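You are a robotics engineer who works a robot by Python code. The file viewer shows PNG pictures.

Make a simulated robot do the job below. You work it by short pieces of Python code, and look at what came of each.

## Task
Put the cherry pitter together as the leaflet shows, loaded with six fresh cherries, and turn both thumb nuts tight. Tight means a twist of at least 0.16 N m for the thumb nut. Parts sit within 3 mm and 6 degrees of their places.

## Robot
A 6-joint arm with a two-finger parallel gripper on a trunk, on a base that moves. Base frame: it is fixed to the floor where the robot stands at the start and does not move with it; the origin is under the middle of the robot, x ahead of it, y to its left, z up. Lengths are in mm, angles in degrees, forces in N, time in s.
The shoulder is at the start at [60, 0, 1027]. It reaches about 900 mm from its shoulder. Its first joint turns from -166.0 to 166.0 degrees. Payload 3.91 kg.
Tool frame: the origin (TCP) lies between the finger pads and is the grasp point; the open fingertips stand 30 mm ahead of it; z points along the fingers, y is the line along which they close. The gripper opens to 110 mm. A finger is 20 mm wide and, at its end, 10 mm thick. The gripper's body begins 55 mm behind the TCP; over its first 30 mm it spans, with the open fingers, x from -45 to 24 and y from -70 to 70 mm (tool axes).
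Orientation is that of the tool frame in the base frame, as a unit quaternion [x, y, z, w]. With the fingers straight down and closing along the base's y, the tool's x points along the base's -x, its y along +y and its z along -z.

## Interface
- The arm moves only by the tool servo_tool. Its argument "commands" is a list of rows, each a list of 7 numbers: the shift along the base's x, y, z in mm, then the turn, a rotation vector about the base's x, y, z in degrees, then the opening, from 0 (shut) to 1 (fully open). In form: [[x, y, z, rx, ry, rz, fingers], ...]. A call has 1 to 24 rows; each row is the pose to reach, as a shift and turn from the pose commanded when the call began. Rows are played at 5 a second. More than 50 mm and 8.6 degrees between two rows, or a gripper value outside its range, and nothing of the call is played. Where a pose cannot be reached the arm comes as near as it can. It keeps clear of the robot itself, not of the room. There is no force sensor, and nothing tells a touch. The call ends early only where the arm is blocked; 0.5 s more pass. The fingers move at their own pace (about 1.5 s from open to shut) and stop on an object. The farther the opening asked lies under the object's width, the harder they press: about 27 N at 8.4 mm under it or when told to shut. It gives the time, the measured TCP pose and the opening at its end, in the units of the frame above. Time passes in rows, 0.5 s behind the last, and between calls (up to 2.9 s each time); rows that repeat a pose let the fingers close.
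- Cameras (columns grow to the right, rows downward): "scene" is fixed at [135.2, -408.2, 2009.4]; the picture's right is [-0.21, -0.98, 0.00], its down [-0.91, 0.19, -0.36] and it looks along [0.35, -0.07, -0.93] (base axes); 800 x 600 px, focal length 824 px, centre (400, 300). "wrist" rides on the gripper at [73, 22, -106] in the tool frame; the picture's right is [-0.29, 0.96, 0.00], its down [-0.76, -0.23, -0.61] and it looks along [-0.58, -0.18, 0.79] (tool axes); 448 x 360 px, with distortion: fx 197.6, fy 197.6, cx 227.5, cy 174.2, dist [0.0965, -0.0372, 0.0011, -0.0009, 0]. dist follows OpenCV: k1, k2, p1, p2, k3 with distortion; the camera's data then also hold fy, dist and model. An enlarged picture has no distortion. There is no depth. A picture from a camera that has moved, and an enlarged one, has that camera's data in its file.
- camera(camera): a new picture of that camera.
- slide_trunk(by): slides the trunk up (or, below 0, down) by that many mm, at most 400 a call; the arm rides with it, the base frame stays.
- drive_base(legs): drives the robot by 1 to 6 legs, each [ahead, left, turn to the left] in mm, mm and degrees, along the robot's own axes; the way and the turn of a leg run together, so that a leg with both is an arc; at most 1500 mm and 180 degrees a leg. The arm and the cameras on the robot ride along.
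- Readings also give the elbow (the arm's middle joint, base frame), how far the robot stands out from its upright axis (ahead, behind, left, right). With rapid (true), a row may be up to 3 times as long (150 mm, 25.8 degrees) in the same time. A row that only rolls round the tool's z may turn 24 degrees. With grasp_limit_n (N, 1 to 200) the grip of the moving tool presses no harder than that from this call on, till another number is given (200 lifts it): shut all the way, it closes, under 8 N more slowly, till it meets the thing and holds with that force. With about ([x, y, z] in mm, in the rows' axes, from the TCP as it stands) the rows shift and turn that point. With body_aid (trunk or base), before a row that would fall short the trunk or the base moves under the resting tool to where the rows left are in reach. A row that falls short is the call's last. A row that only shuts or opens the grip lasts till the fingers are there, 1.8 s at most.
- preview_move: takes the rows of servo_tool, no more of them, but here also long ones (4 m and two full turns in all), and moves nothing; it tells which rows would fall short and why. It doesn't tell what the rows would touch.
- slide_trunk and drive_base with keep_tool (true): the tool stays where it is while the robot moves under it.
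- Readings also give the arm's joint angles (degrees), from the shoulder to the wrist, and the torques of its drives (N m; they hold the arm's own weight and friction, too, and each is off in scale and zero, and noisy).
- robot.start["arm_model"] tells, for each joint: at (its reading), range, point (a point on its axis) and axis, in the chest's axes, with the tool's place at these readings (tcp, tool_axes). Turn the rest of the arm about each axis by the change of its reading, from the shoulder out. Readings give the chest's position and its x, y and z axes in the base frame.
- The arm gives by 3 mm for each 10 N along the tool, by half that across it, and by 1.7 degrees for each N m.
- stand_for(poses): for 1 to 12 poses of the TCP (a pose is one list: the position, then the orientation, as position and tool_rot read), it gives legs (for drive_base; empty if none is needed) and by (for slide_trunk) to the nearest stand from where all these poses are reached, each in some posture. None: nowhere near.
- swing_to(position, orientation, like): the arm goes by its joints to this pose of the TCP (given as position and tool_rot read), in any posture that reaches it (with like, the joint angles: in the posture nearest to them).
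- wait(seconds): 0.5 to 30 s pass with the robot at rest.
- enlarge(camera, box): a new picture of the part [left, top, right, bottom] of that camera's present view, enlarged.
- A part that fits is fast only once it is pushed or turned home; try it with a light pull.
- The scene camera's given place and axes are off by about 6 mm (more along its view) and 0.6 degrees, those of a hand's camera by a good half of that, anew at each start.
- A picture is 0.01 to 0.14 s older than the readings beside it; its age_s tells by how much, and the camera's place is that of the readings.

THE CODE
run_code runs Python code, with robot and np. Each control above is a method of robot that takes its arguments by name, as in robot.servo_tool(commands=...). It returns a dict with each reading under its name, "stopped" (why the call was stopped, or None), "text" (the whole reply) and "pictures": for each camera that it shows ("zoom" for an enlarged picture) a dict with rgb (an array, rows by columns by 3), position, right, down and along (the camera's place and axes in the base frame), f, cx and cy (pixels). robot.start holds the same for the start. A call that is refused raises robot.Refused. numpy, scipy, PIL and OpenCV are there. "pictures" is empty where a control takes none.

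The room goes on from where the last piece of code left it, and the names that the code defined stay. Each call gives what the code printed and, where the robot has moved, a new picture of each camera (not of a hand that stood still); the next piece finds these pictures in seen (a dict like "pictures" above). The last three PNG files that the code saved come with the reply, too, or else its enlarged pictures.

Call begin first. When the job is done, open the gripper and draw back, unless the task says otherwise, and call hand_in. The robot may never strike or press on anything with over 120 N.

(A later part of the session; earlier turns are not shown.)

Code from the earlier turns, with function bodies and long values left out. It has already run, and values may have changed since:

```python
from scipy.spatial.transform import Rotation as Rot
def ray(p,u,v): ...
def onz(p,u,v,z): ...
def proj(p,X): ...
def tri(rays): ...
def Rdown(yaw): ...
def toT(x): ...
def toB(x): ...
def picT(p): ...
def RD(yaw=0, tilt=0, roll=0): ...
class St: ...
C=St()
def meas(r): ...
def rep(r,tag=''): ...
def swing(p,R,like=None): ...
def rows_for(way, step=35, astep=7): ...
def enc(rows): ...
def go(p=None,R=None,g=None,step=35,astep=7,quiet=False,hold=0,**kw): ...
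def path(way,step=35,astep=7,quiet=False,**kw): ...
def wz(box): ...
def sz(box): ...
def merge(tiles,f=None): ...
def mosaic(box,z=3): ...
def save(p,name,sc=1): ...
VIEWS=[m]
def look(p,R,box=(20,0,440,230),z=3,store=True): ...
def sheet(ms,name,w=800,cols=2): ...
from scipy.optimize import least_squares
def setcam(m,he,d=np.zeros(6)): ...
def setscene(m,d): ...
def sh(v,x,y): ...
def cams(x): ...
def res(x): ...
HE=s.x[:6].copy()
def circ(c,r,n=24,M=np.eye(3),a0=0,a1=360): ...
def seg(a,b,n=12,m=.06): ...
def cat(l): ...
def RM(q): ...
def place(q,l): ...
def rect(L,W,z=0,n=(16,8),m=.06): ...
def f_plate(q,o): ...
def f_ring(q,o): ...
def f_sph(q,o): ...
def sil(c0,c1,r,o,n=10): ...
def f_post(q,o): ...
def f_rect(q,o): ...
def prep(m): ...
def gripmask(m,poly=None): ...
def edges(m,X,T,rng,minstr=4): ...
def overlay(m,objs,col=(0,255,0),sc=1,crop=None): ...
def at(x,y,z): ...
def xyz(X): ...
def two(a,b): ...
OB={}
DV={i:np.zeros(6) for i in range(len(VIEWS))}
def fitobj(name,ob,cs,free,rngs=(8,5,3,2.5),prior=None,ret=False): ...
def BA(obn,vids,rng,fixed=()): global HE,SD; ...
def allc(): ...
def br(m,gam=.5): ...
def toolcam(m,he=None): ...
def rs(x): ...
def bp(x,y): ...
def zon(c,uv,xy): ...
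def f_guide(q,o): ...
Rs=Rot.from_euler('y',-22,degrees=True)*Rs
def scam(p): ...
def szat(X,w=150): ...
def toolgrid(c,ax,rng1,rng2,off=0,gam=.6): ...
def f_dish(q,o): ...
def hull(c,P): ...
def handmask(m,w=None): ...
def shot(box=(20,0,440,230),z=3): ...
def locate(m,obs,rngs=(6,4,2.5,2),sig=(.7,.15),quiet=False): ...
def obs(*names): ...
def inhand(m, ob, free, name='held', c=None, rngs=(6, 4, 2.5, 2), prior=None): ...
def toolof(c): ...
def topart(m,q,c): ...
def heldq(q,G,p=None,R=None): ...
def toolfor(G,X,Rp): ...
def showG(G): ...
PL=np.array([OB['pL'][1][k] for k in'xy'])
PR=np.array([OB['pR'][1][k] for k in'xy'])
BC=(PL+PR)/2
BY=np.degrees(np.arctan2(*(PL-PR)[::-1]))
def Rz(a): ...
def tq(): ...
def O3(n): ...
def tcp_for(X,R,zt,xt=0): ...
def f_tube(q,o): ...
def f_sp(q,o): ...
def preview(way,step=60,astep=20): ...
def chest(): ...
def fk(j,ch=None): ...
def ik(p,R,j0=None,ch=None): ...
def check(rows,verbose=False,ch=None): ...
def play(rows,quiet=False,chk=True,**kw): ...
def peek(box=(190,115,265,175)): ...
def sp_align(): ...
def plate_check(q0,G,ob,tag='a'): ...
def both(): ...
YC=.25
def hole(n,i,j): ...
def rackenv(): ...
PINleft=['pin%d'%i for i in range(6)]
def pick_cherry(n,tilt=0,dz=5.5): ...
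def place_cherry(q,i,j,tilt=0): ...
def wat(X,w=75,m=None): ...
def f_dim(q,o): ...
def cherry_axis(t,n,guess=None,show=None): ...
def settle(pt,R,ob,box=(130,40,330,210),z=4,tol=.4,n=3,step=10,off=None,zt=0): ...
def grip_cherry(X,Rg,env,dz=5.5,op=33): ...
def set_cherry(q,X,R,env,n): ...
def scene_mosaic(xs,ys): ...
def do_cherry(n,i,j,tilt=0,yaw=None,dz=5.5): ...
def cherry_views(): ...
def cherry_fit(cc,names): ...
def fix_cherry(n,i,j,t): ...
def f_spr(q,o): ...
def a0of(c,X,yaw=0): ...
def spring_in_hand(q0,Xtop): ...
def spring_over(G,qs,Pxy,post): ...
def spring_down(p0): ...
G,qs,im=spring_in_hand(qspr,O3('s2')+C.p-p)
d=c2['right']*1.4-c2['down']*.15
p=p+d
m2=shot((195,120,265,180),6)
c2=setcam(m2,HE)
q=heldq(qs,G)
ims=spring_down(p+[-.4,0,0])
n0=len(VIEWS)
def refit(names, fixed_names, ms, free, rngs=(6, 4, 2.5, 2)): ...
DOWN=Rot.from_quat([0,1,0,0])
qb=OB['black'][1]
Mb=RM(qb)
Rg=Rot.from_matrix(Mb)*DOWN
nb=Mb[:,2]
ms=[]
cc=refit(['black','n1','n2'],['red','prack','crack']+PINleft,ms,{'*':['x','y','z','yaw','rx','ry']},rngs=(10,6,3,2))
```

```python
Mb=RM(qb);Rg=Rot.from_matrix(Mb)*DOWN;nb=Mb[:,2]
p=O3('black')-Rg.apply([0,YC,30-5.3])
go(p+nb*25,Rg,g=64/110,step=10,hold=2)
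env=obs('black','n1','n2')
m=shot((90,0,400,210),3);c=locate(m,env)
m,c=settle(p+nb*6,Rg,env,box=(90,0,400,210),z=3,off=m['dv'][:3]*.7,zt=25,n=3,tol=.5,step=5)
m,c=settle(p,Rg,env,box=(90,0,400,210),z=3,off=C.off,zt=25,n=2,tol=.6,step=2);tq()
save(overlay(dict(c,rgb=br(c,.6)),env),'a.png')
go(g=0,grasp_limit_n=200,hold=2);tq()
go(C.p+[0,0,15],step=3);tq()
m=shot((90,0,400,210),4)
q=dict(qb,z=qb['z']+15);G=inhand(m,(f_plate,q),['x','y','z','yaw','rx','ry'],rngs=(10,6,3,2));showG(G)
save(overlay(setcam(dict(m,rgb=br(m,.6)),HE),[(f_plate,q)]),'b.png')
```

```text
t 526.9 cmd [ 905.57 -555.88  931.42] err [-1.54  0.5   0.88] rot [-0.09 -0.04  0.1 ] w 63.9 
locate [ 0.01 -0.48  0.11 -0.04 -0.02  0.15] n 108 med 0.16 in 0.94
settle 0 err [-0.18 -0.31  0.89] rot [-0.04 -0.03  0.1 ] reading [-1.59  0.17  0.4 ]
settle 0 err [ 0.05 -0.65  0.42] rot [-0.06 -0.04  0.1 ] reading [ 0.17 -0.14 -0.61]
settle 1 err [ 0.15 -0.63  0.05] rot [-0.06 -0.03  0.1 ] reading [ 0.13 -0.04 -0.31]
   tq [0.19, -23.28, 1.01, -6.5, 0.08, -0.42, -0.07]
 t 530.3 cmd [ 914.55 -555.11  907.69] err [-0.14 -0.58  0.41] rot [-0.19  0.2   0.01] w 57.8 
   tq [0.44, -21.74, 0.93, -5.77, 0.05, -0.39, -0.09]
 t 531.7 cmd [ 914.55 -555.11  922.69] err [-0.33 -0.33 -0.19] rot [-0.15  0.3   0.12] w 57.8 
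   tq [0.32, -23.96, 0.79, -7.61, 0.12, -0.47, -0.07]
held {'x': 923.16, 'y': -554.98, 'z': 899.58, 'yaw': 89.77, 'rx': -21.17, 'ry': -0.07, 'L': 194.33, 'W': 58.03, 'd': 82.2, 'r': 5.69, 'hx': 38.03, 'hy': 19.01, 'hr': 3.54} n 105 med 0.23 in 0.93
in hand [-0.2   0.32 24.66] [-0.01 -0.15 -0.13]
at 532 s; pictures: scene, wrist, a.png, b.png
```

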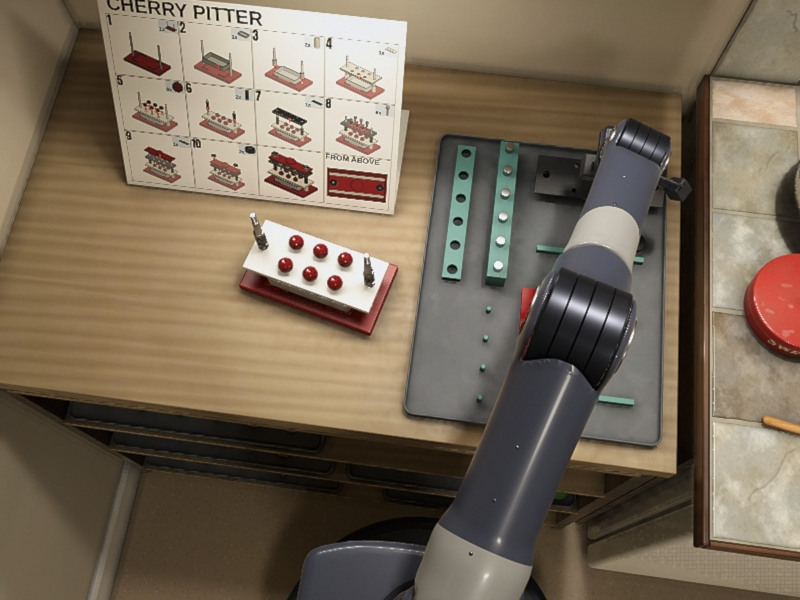

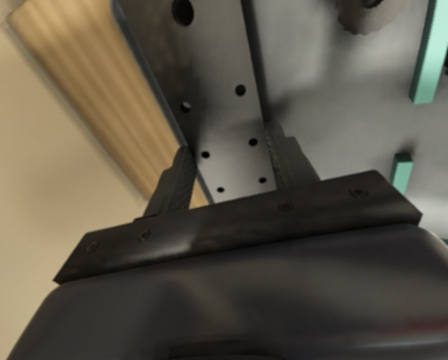

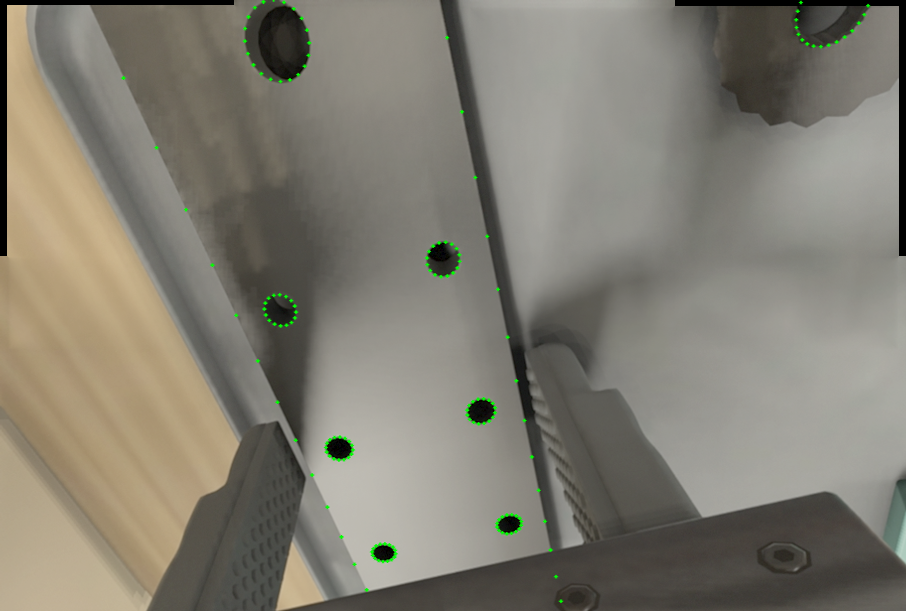

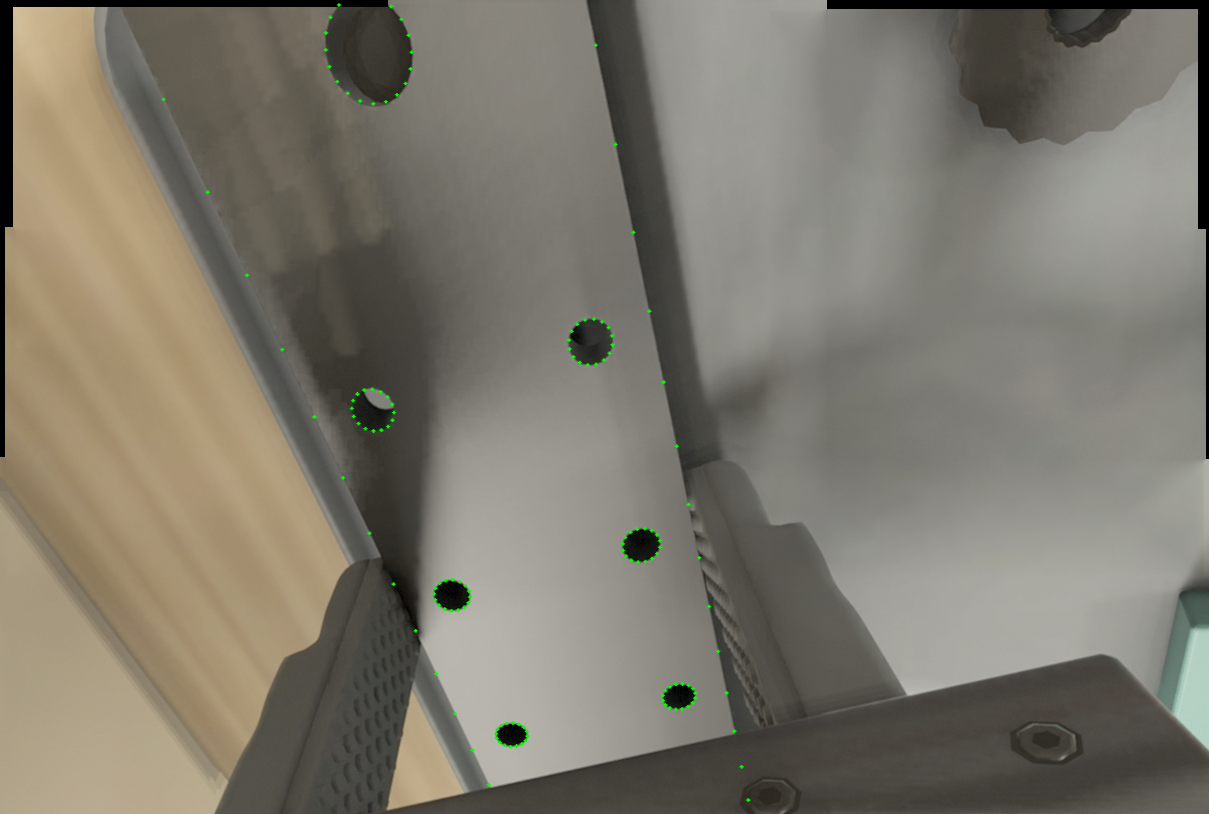

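```python
go(C.p+[-10,0,70],step=12)
p,R=toolfor(G,[*BC,1015+12+7],Rz(BY));print(p)
path([([800,-480,1060],R,None),([760,-380,1090],R,None),([p[0],p[1],1090],R,None)],step=25);go(p,R,step=10,hold=2)
m,s,q,G2=plate_check(qb,G,None)
```

```text
t 533.3 cmd [ 904.55 -555.11  992.69] err [-1.21 -0.73 -0.39] rot [-0.15  0.3   0.12] w 57.8 
[ 722.65 -153.6  1058.66]
 t 538.6 cmd [ 722.65 -153.6  1090.  ] err [-0.73 -0.45  1.4 ] rot [-0.09 -0.3   0.02] w 57.8 
 t 539.9 cmd [ 722.65 -153.6  1058.66] err [0.42 1.11 0.64] rot [-0.1  -0.14  0.02] w 57.8 
held {'x': 722.41, 'y': -153.4, 'z': 1033.97, 'yaw': 76.47, 'rx': -0.03, 'ry': -0.03, 'L': 194.33, 'W': 58.03, 'd': 82.2, 'r': 5.69, 'hx': 38.03, 'hy': 19.01, 'hr': 3.54} n 126 med 0.2 in 0.9
in hand [-0.2   0.27 24.69] [-0.05 -0.18 -0.1 ]
at 540 s; pictures: scene, wrist, a.png, b.png
```

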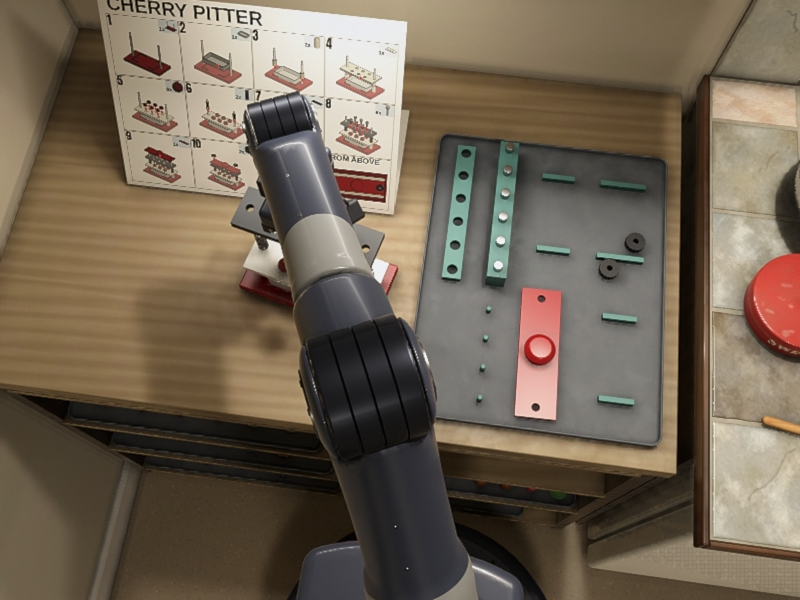

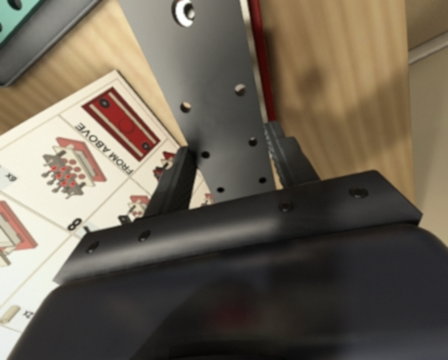

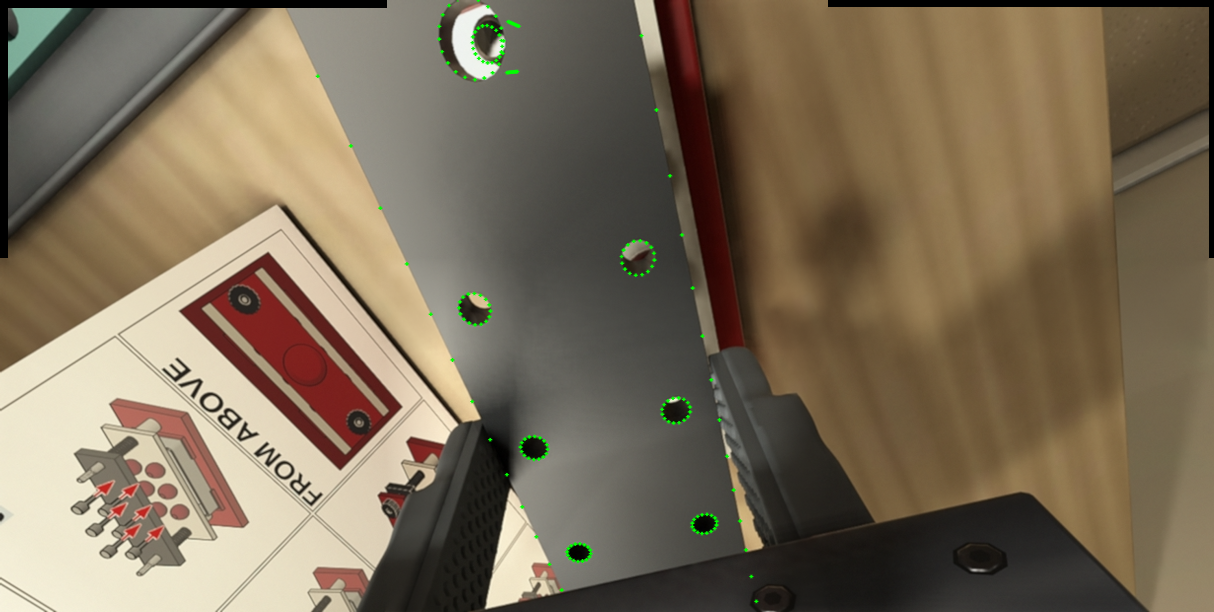

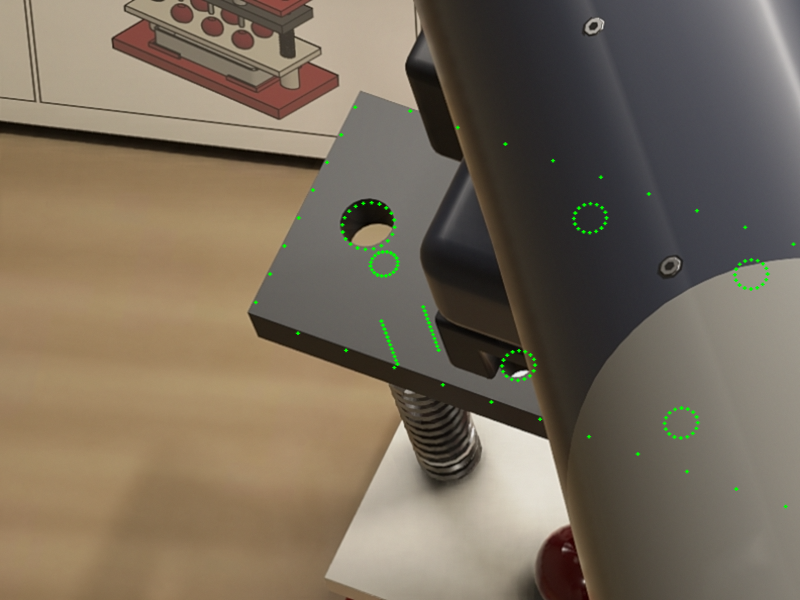

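```python
p0=p+[-.4,-.3,0]
def hole_offsets(q0,G):
    # offset of each post from its hole, measured locally in one picture each
    q=heldq(q0,G);out=[];ims=[]
    t=wz((140,0,215,60));t['cmd']=(C.p.copy(),C.R);cw=prep(setcam(t,HE))
    cs=prep(szat([741.6,-73.6,1015],45))
    for c,sg,post in((cw,-1,'pR'),(cs,1,'pL')):
        H=np.array([q['x'],q['y'],q['z']])+RM(q)@[sg*82.1,0,0]
        h=dict(xyz(H),r=q['r']);fitobj(None,(f_ring,h),[c],['x','y'],rngs=(16,10,5,3))
        k=dict(xyz(O3(post)),r=3.0);k['z']=1015;fitobj(None,(f_ring,k),[c],['x','y'],rngs=(12,8,5,3))
        d=np.array([k['x']-h['x'],k['y']-h['y']]);out.append(d);ims.append(overlay(c,[(f_ring,h),(f_ring,k)]))
        print(post,'post - hole',d)
    return out,ims
go(p0-[0,0,19],step=3,hold=2);tq()
o,ims=hole_offsets(qb,G2);sheet(ims,'a.png',w=600)
```

```text
t 541.8 cmd [ 722.25 -153.9  1039.66] err [-0.71 -0.29 -0.66] rot [-0.17 -0.23  0.02] w 57.8 
   tq [0.28, -18.51, 0.79, -7.37, -0.01, 0.03, -0.08]
pR post - hole [0.49 0.09]
pL post - hole [0.94 0.58]
at 542 s; pictures: scene, wrist, a.png
```

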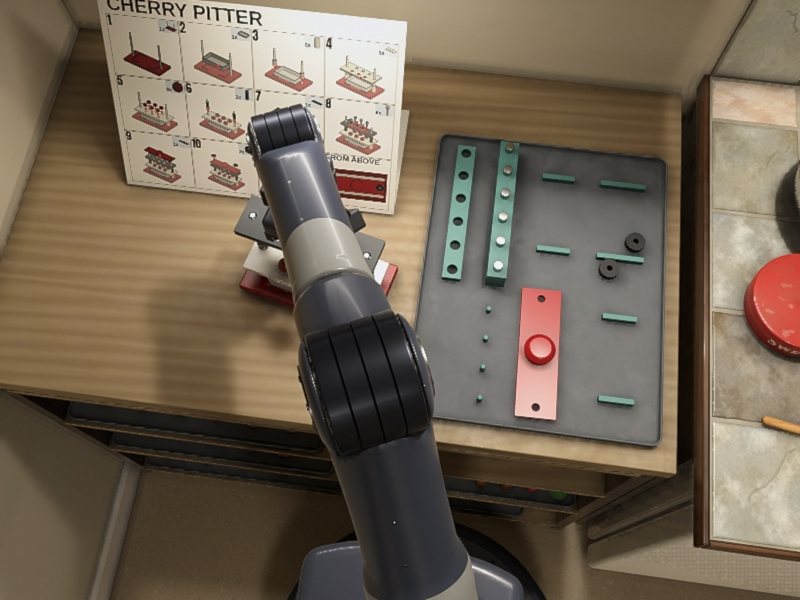

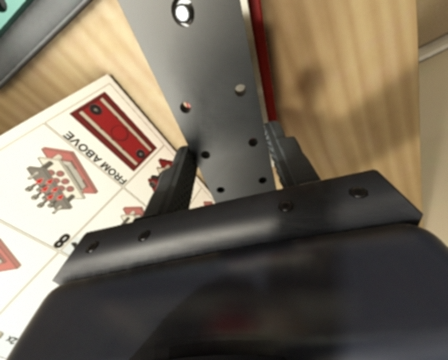

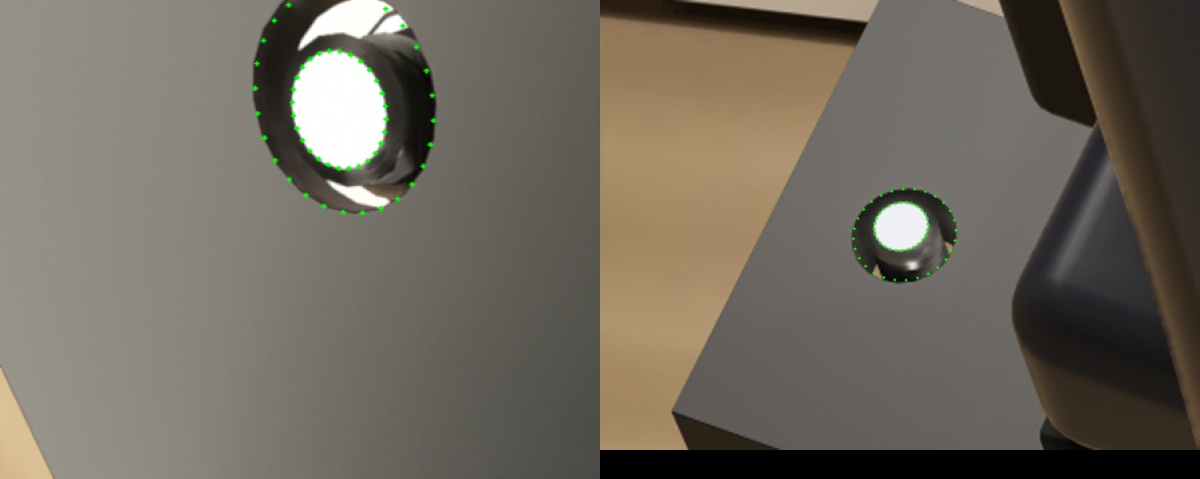

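```python
p0=p0+[.5,.2,0];ims=[]
for dz in(25,30,36,44,54,58):
    go(p0-[0,0,dz],step=2.5);tq();ims+=both()
    assert abs(C.mp[2]-C.p[2])<2.8
sheet(ims,'a.png',w=400,cols=4)
m=shot((90,0,400,210),3);q=heldq(qb,G2);G3=inhand(m,(f_plate,q),['x','y','z','yaw','rx','ry']);showG(G3)
```

```text
t 543.0 cmd [ 722.75 -153.7  1033.66] err [-0.2   0.29 -0.16] rot [-0.09 -0.3   0.02] w 57.8 
   tq [-0.06, -18.0, 0.93, -7.19, -0.09, -0.02, -0.05]
 t 543.8 cmd [ 722.75 -153.7  1028.66] err [ 0.43 -1.82 -0.26] rot [-0.09 -0.3  -0.14] w 57.8 
   tq [-0.57, -17.9, 0.81, -7.03, -0.06, 0.05, -0.04]
 t 544.8 cmd [ 722.75 -153.7  1022.66] err [0.94 0.05 0.04] rot [-0.1  -0.14 -0.14] w 57.8 
   tq [-0.53, -19.0, 0.8, -6.65, -0.04, -0.11, -0.03]
 t 546.1 cmd [ 722.75 -153.7  1014.66] err [ 0.23 -1.26  0.54] rot [-0.1  -0.14 -0.14] w 57.8 
   tq [0.45, -18.21, 0.88, -6.78, -0.06, -0.07, -0.12]
 t 547.1 cmd [ 722.75 -153.7  1004.66] err [ 0.72 -0.24  1.14] rot [-0.09 -0.3   0.12] w 57.8 
   tq [-0.59, -18.2, 0.94, -6.72, 0.07, -0.04, -0.04]
 t 547.6 cmd [ 722.75 -153.7  1000.66] err [-0.8  -0.13  2.54] rot [-0.09 -0.3   0.12] w 57.8 
   tq [0.5, -16.28, 0.76, -5.95, -0.17, -0.01, 0.0]
held {'x': 722.53, 'y': -153.44, 'z': 975.86, 'yaw': 76.51, 'rx': -0.03, 'ry': -0.11, 'L': 194.33, 'W': 58.03, 'd': 82.2, 'r': 5.69, 'hx': 38.03, 'hy': 19.01, 'hr': 3.54} n 119 med 0.12 in 0.89
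in hand [-0.27  0.27 24.8 ] [-0.04 -0.26 -0.06]
at 548 s; pictures: scene, wrist, a.png
```

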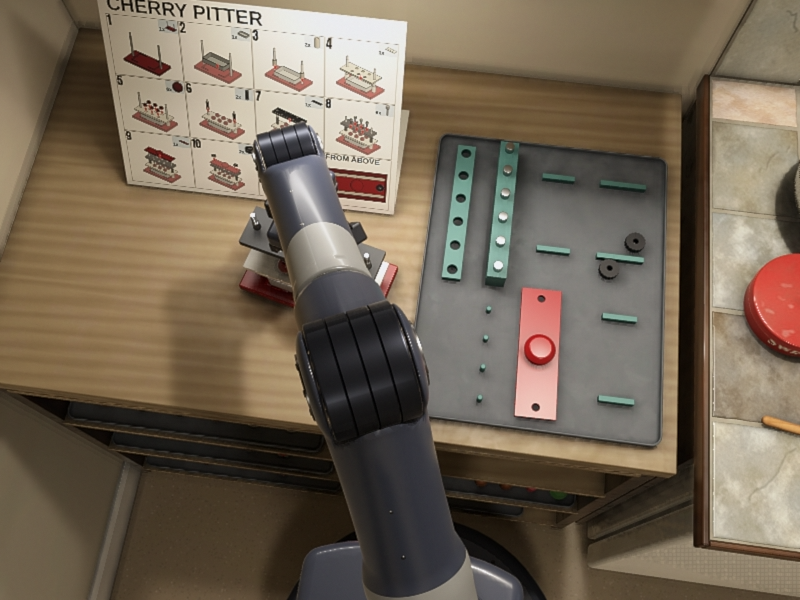

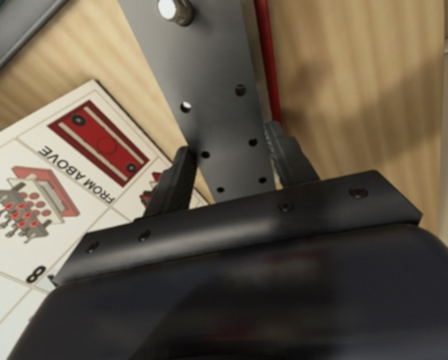

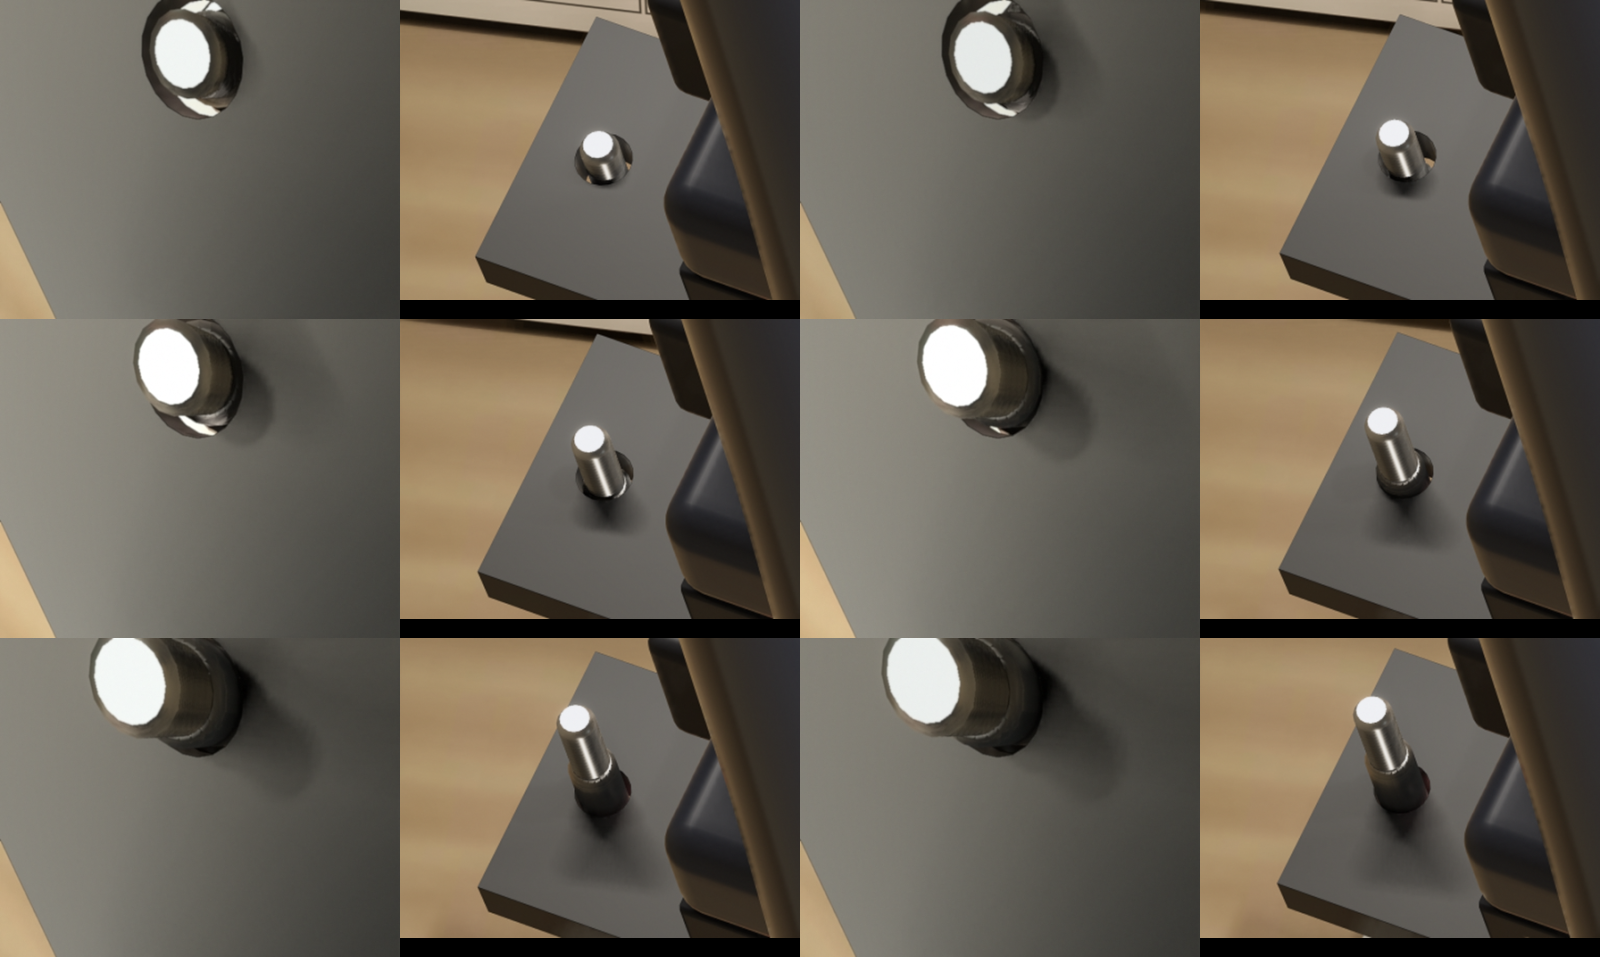

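```python
go(C.p+[0,0,.8],quiet=True)
go(g=70/110,hold=2);go([*BC,1075],step=12);go(g=1,quiet=True)
ms=[]
for pp,R in(([*BC,1075],RD(BY)),([720,-190,1075],RD(35)),([700,-160,1075],RD(0,12)),([700,-190,1075],RD(-40))):
    go(pp,R,quiet=True,hold=1);ms.append(shot())
qb.update(x=BC[0],y=BC[1],z=976.5,yaw=BY,rx=0,ry=0)
def f_edge(q,o): return place(q,rect(q['L'],q['W']))
OB['whiteE']=(f_edge,OB['white'][1])
for n in('pL','pR'): OB[n][1].update(h0=23,h1=35)
cc=refit(['black','pL','pR'],['red','prack','crack'],ms,{'black':['x','y','z','yaw','rx','ry'],'*':['x','y','z']},rngs=(8,5,3,2))
sheet([overlay(dict(c,rgb=br(c,.7)),obs('black','pL','pR')) for c in cc],'a.png')
```

```text
t 549.1 cmd [ 722.75 -153.7  1001.46] err [-0.28 -1.33  0.44] rot [-0.01 -0.22  0.02] w 70.0 
 t 550.9 cmd [ 722.37 -153.39 1075.  ] err [-1.35 -1.72  1.8 ] rot [-0.01 -0.22  0.02] w 70.0 
med 0.14
black {'x': 723.54, 'y': -153.8, 'z': 978.02, 'yaw': 76.4, 'rx': -0.1, 'ry': 0.05, 'L': 194.33, 'W': 58.03, 'd': 82.2, 'r': 5.69, 'hx': 38.03, 'hy': 19.01, 'hr': 3.54}
pL {'x': 742.16, 'y': -73.62, 'z': 1014.87, 'r': 2.99, 'R': 4.93, 'rx': 0.0, 'ry': 0.0, 'h0': 23.0, 'h1': 35.0}
pR {'x': 703.38, 'y': -233.16, 'z': 1015.08, 'r': 3.01, 'R': 4.91, 'rx': 0.0, 'ry': 0.0, 'h0': 23.0, 'h1': 35.0}
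at 557 s; pictures: scene, wrist, a.png
```

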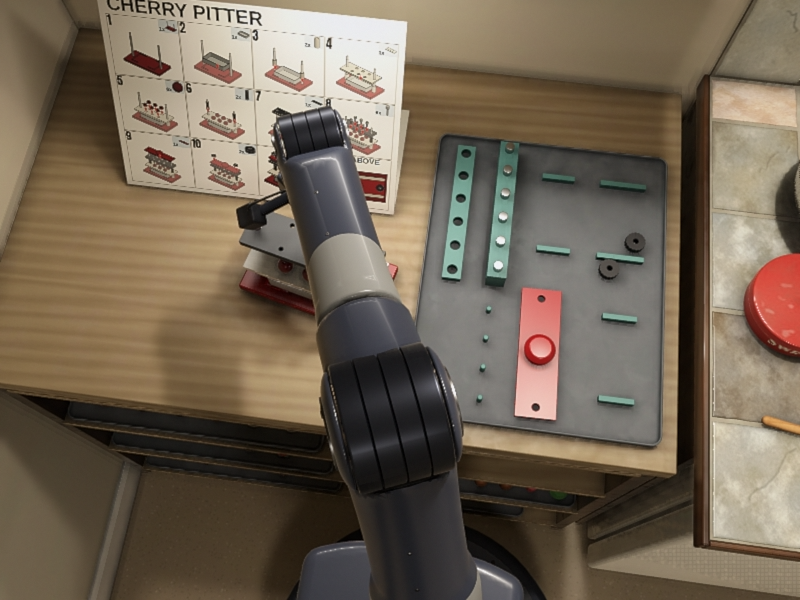

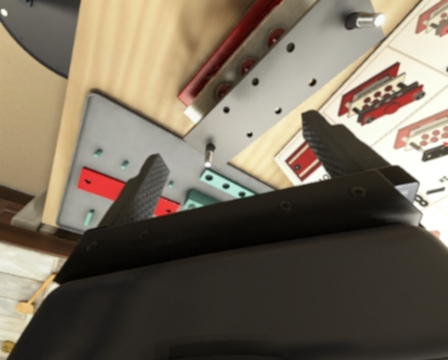

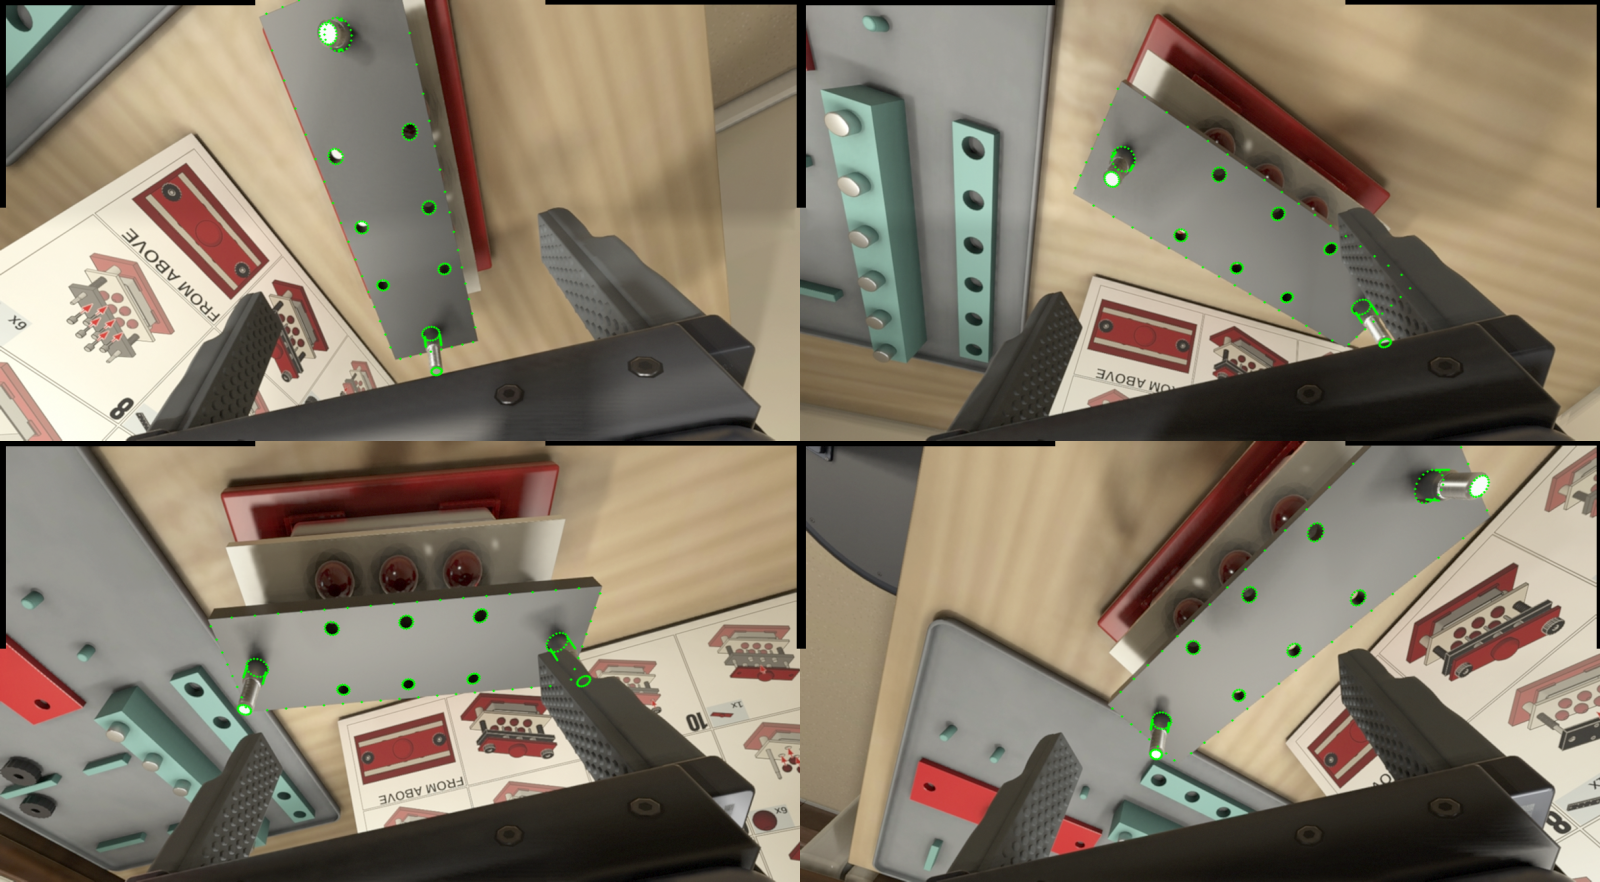

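```python
for n in PINleft: OB[n][1]['r']=6.3;OB[n][1]['z']=910.6
def f_crackholes(q,o): return place(q,rect(q['L'],q['W'])+[circ([-100+40*i,0,0],7.3,16) for i in range(6)])
def pinenv(): return obs('prack','crack',*PINleft)
def grip_pin(n,tilt=0):
    X=O3(n);Rg=RD(0,tilt);dep=9.3 if tilt==0 else 7.8
    p=X-Rg.apply([0,YC,30-dep])
    path([([C.p[0],C.p[1],max(1075,C.p[2])],None,24/110),([760,-380,1075],Rg,None)],quiet=True)
    go(p+[0,0,45],Rg,step=25,quiet=True);go(p+[0,0,16],step=8,quiet=True,hold=2)
    m=shot((90,0,380,210),3);c=locate(m,pinenv())
    m,c=settle(p,Rg,pinenv(),box=(90,0,380,210),z=3,off=m['dv'][:3]*.7,zt=25,n=3,tol=.4,step=5)
    go(g=0,grasp_limit_n=12,hold=2);PINleft.remove(n)
    m=shot((90,0,380,210),3);c=locate(m,pinenv(),quiet=True);pa,Ra=toolof(c);g=Ra.inv().apply(X-pa);print('head top in hand',g)
    go(C.p+[0,0,40],step=4,quiet=True);go(C.p+[0,0,25],step=12);assert 12<C.w<15
    return g,Rg.inv().apply([0,0,1])
g,axh=grip_pin('pin5')
m=shot((190,95,265,175),6);m['bad'][:]=False;tc=toolcam(m)
def f_pin(q,o):
    c=np.array([q['x'],q['y'],q['z']]);M=RM(q);ax=M[:,2]
    return cat([circ(c,6.3,24,M)]+sil(c-ax*22,c-ax*(q['h']-3),q['r'],o,10))
q=dict(xyz(g),rx=180,ry=0,yaw=0,h=46,r=3)
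save(overlay(dict(tc,rgb=br(tc,.7)),[(f_pin,q)],sc=2),'a.png')
```

```text
locate [-0.34 -0.62 -1.04 -0.1   0.05 -0.14] n 77 med 0.32 in 0.91
settle 0 err [ 0.55 -1.02  0.14] rot [-0.14  0.02 -0.1 ] reading [-0.  -1.3  0.4]
settle 1 err [0.02 0.12 0.62] rot [-0.07 -0.02 -0.13] reading [0.03 0.73 1.5 ]
 t 566.7 cmd [ 758.86 -412.62  931.91] err [ 0.11 -0.78  0.79] rot [ 0.13 -0.09 -0.14] w 12.7 
head top in hand [-0.11 -0.27 21.33]
 t 570.0 cmd [ 758.86 -412.62  996.91] err [-1.47 -0.48  0.19] rot [ 0.25 -0.07 -0.14] w 12.7
at 570 s; pictures: scene, wrist, a.png
```

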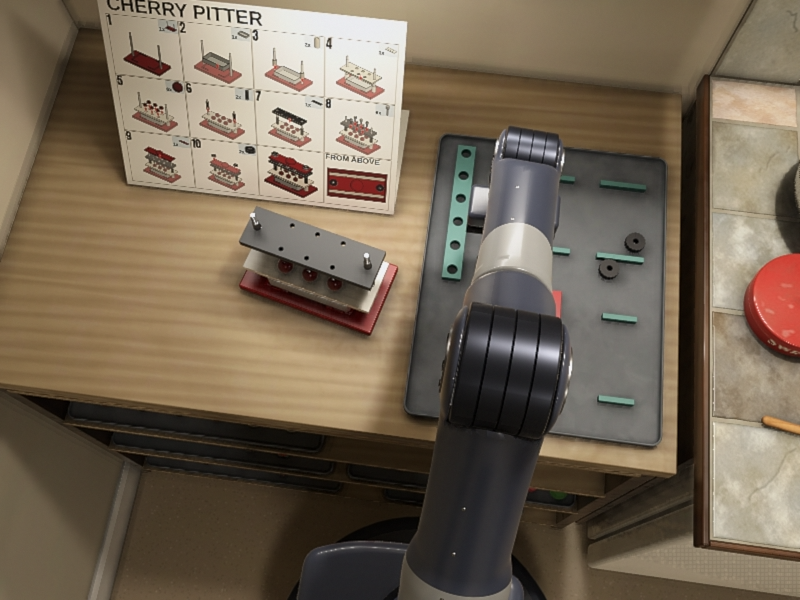

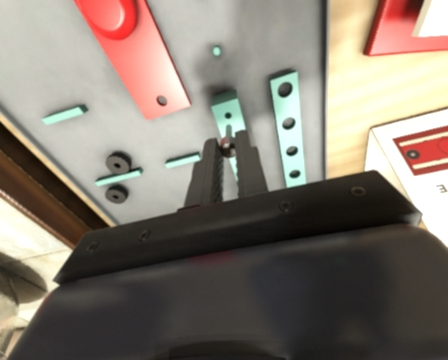

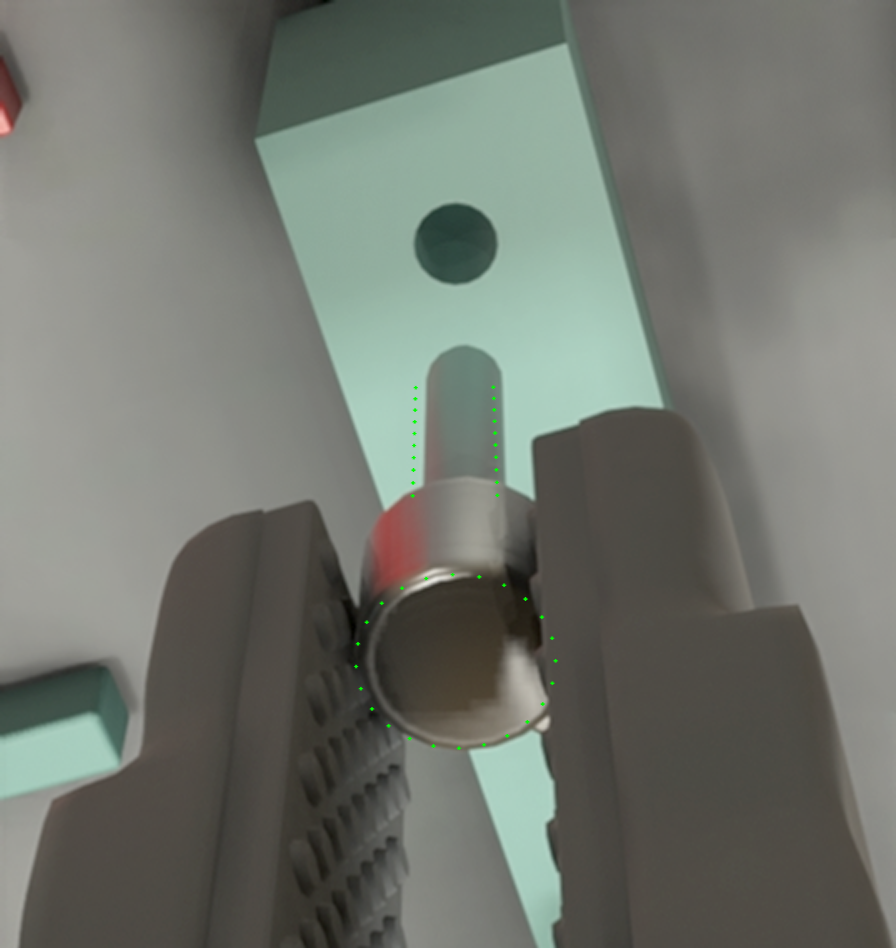

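```python
g[1]=YC
def f_pin(q,o):
    c=np.array([q['x'],q['y'],q['z']]);M=RM(q);ax=M[:,2];d=M.T@(o-c);a0=np.degrees(np.arctan2(d[1],d[0]))
    return cat([circ(c,q['R'],24,M)]+sil(c-ax*27,c-ax*(q['h']-2),q['r'],o,8)+[circ(c-ax*q['h'],q['r'],12,M,a0-70,a0+82)])
q=dict(xyz(g),rx=180,ry=0,yaw=0,h=44,r=2.9,R=6.0)
fitobj('pin',(f_pin,q),[tc],['x','y','h','r','R'],rngs=(8,5,3,2))
save(overlay(dict(tc,rgb=br(tc,.7)),[(f_pin,q)],sc=2),'a.png');qpin=dict(q)
go([680,-380,1150],quiet=True);go([680,-330,1200],Rs,hold=1)
Xt=C.p+C.R.apply([0,0,50]);c=szat(Xt,70)
save(toolgrid(c,0,range(-10,11,10),range(30,81,10),0),'b.png',1.5)
go([680,-380,1150],RD(0),quiet=True)
```

```text
pin {'x': -0.5, 'y': 0.38, 'z': 21.33, 'rx': 180.0, 'ry': 0.0, 'yaw': 0.0, 'h': 43.45, 'r': 2.96, 'R': 6.25} n 51 med 0.12 in 0.92
 t 574.6 cmd [ 680. -330. 1200.] err [ 0.04 -1.5   0.  ] rot [ 0.19  0.02 -0.06] w 12.7
at 577 s; pictures: scene, wrist, a.png, b.png
```

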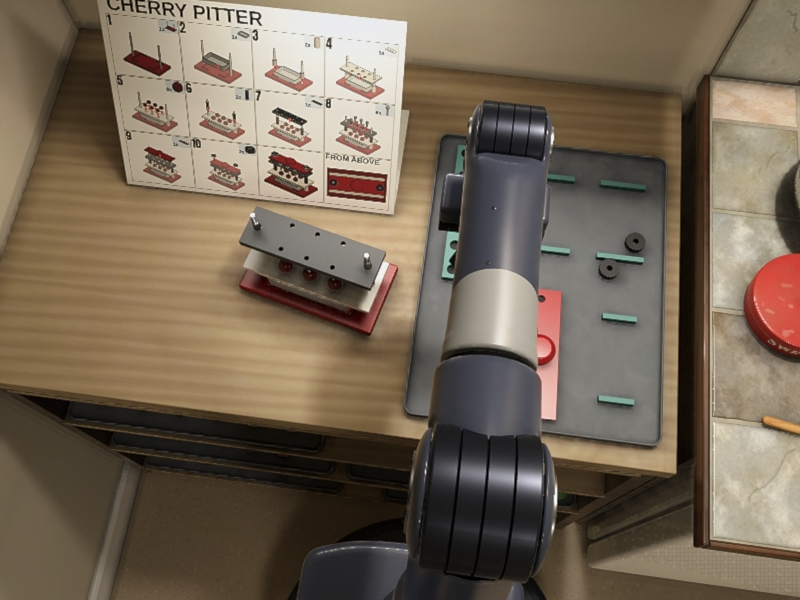

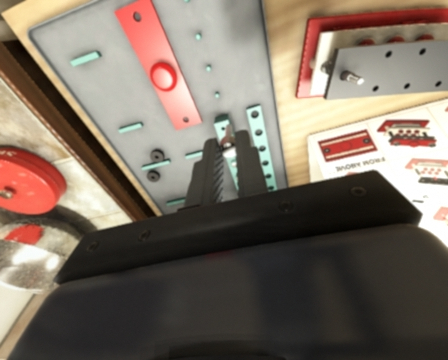

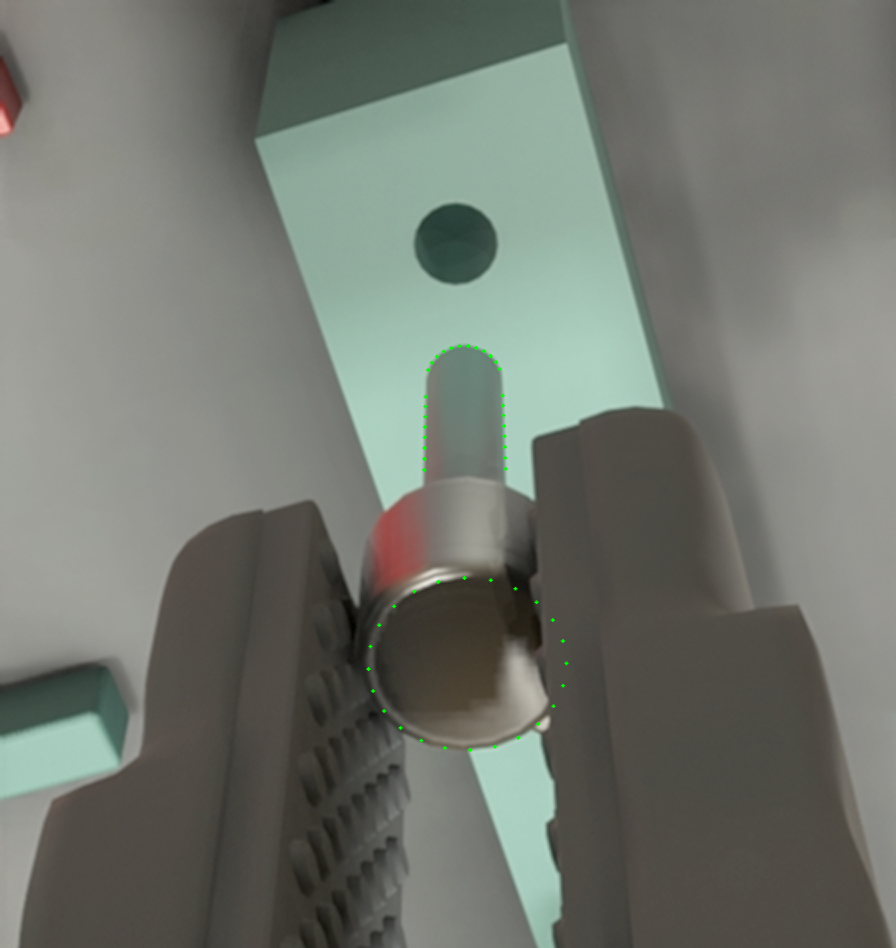

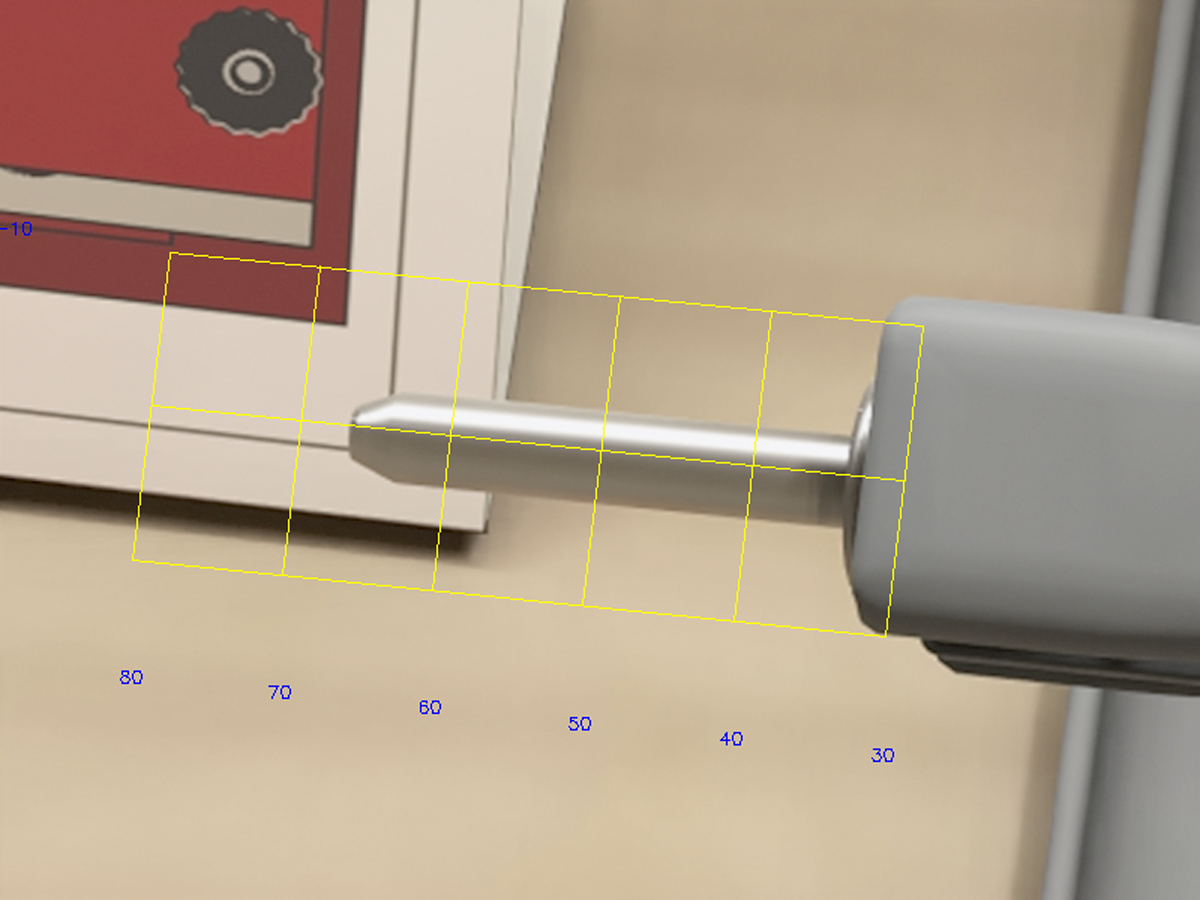

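```python
pins_in=[]
def pin_in_hand(g,ax):
    m=shot((190,95,265,175),6);m['bad'][:]=False;tc=toolcam(m)
    e=Rot.align_vectors([ax],[[0,0,-1.]])[0]*Rot.from_euler('x',180,degrees=True)
    ee=e.as_euler('xyz',degrees=True)
    q=dict(qpin,x=g[0],y=YC,z=g[2],rx=ee[0],ry=ee[1],yaw=ee[2],h=43.45)
    fitobj(None,(f_pin,q),[tc],['x','y'],rngs=(10,6));fitobj('pin',(f_pin,q),[tc],['x','y','rx','ry'],rngs=(6,4,2),prior=dict(rx=.5,ry=.5))
    return np.array([q['x'],q['y'],q['z']]),RM(q)[:,2],overlay(dict(tc,rgb=br(tc,.7)),[(f_pin,q)])
def put_pin(g,ax,i,j,tilt=0):
    H=hole('black',i,j);R0=RD(BY-90,tilt)
    go([760,-380,1085],quiet=True);go([H[0],H[1],1085],R0,quiet=True,step=30)
    top,a,im=pin_in_hand(g,ax);ims=[im]
    R=Rot.align_vectors([[0,0,1.]],[R0.apply(a)])[0]*R0;print('tilt fix',np.degrees((R*R0.inv()).as_rotvec()))
    tip=top-a*46;p=H-R.apply(tip)
    go(p+[0,0,14],R,step=10,quiet=True);go(p+[0,0,6],step=4,quiet=True,hold=2)
    env=obs('black','pL','pR')
    m=shot((60,0,400,210),3);c=locate(m,env)
    m,c=settle(p+[0,0,2.5],R,env,box=(60,0,400,210),z=3,off=m['dv'][:3]*.8,zt=tip[2],n=4,tol=.35,step=3)
    ims.append(peek((190,95,265,155)));p0=C.p-[0,0,2.5]
    for dz in(5,15,26,33.3):
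        go(p0-[0,0,dz],step=2.5 if dz<10 else 4,quiet=True);print('  dz',dz,C.mp-C.p,C.r['joint torques'][:4])
        if dz in(5,15,33.3): ims.append(peek((190,95,265,175)))
        assert C.mp[2]-C.p[2]<3
    go(g=22/110,hold=2,quiet=True);ims.append(peek((190,95,265,175)))
    go(C.p+[0,0,20],step=6,quiet=True);go([C.p[0],C.p[1],1075],step=25,quiet=True)
    n='p%d%d'%(i+1,j+1);OB[n]=(f_ring,dict(xyz(H+[0,0,11.7]),r=6.25));pins_in.append(n)
    return ims
ims=put_pin(g,axh,1,-1);sheet(ims,'a.png',w=448,cols=3)
```

```text
pin {'x': -0.12, 'y': 0.26, 'z': 21.33, 'rx': 179.82, 'ry': -0.24, 'yaw': 0.0, 'h': 43.45, 'r': 2.96, 'R': 6.25} n 52 med 0.13 in 0.85
tilt fix [-0.11  0.27  0.  ]
locate [-0.11 -0.78 -0.84 -0.07 -0.05  0.05] n 224 med 0.18 in 0.96
settle 0 err [0.04 0.2  0.85] rot [-0.08 -0.05  0.06] reading [-1.24 -0.26  0.65]
settle 1 err [-0.04  0.16  0.52] rot [-0.09 -0.03  0.06] reading [-1.3  -0.38  0.65]
  dz 5 [-1.1  -0.65  0.06] [0.08, -19.61, 0.73, -6.91]
  dz 15 [-0.02 -0.7  -1.24] [0.22, -19.74, 0.86, -6.52]
  dz 26 [-0.52 -1.72 -1.44] [0.26, -19.54, 0.73, -7.04]
  dz 33.3 [ 0.5  -0.09  0.26] [0.34, -18.26, 0.91, -6.03]
at 591 s; pictures: scene, wrist, a.png
```

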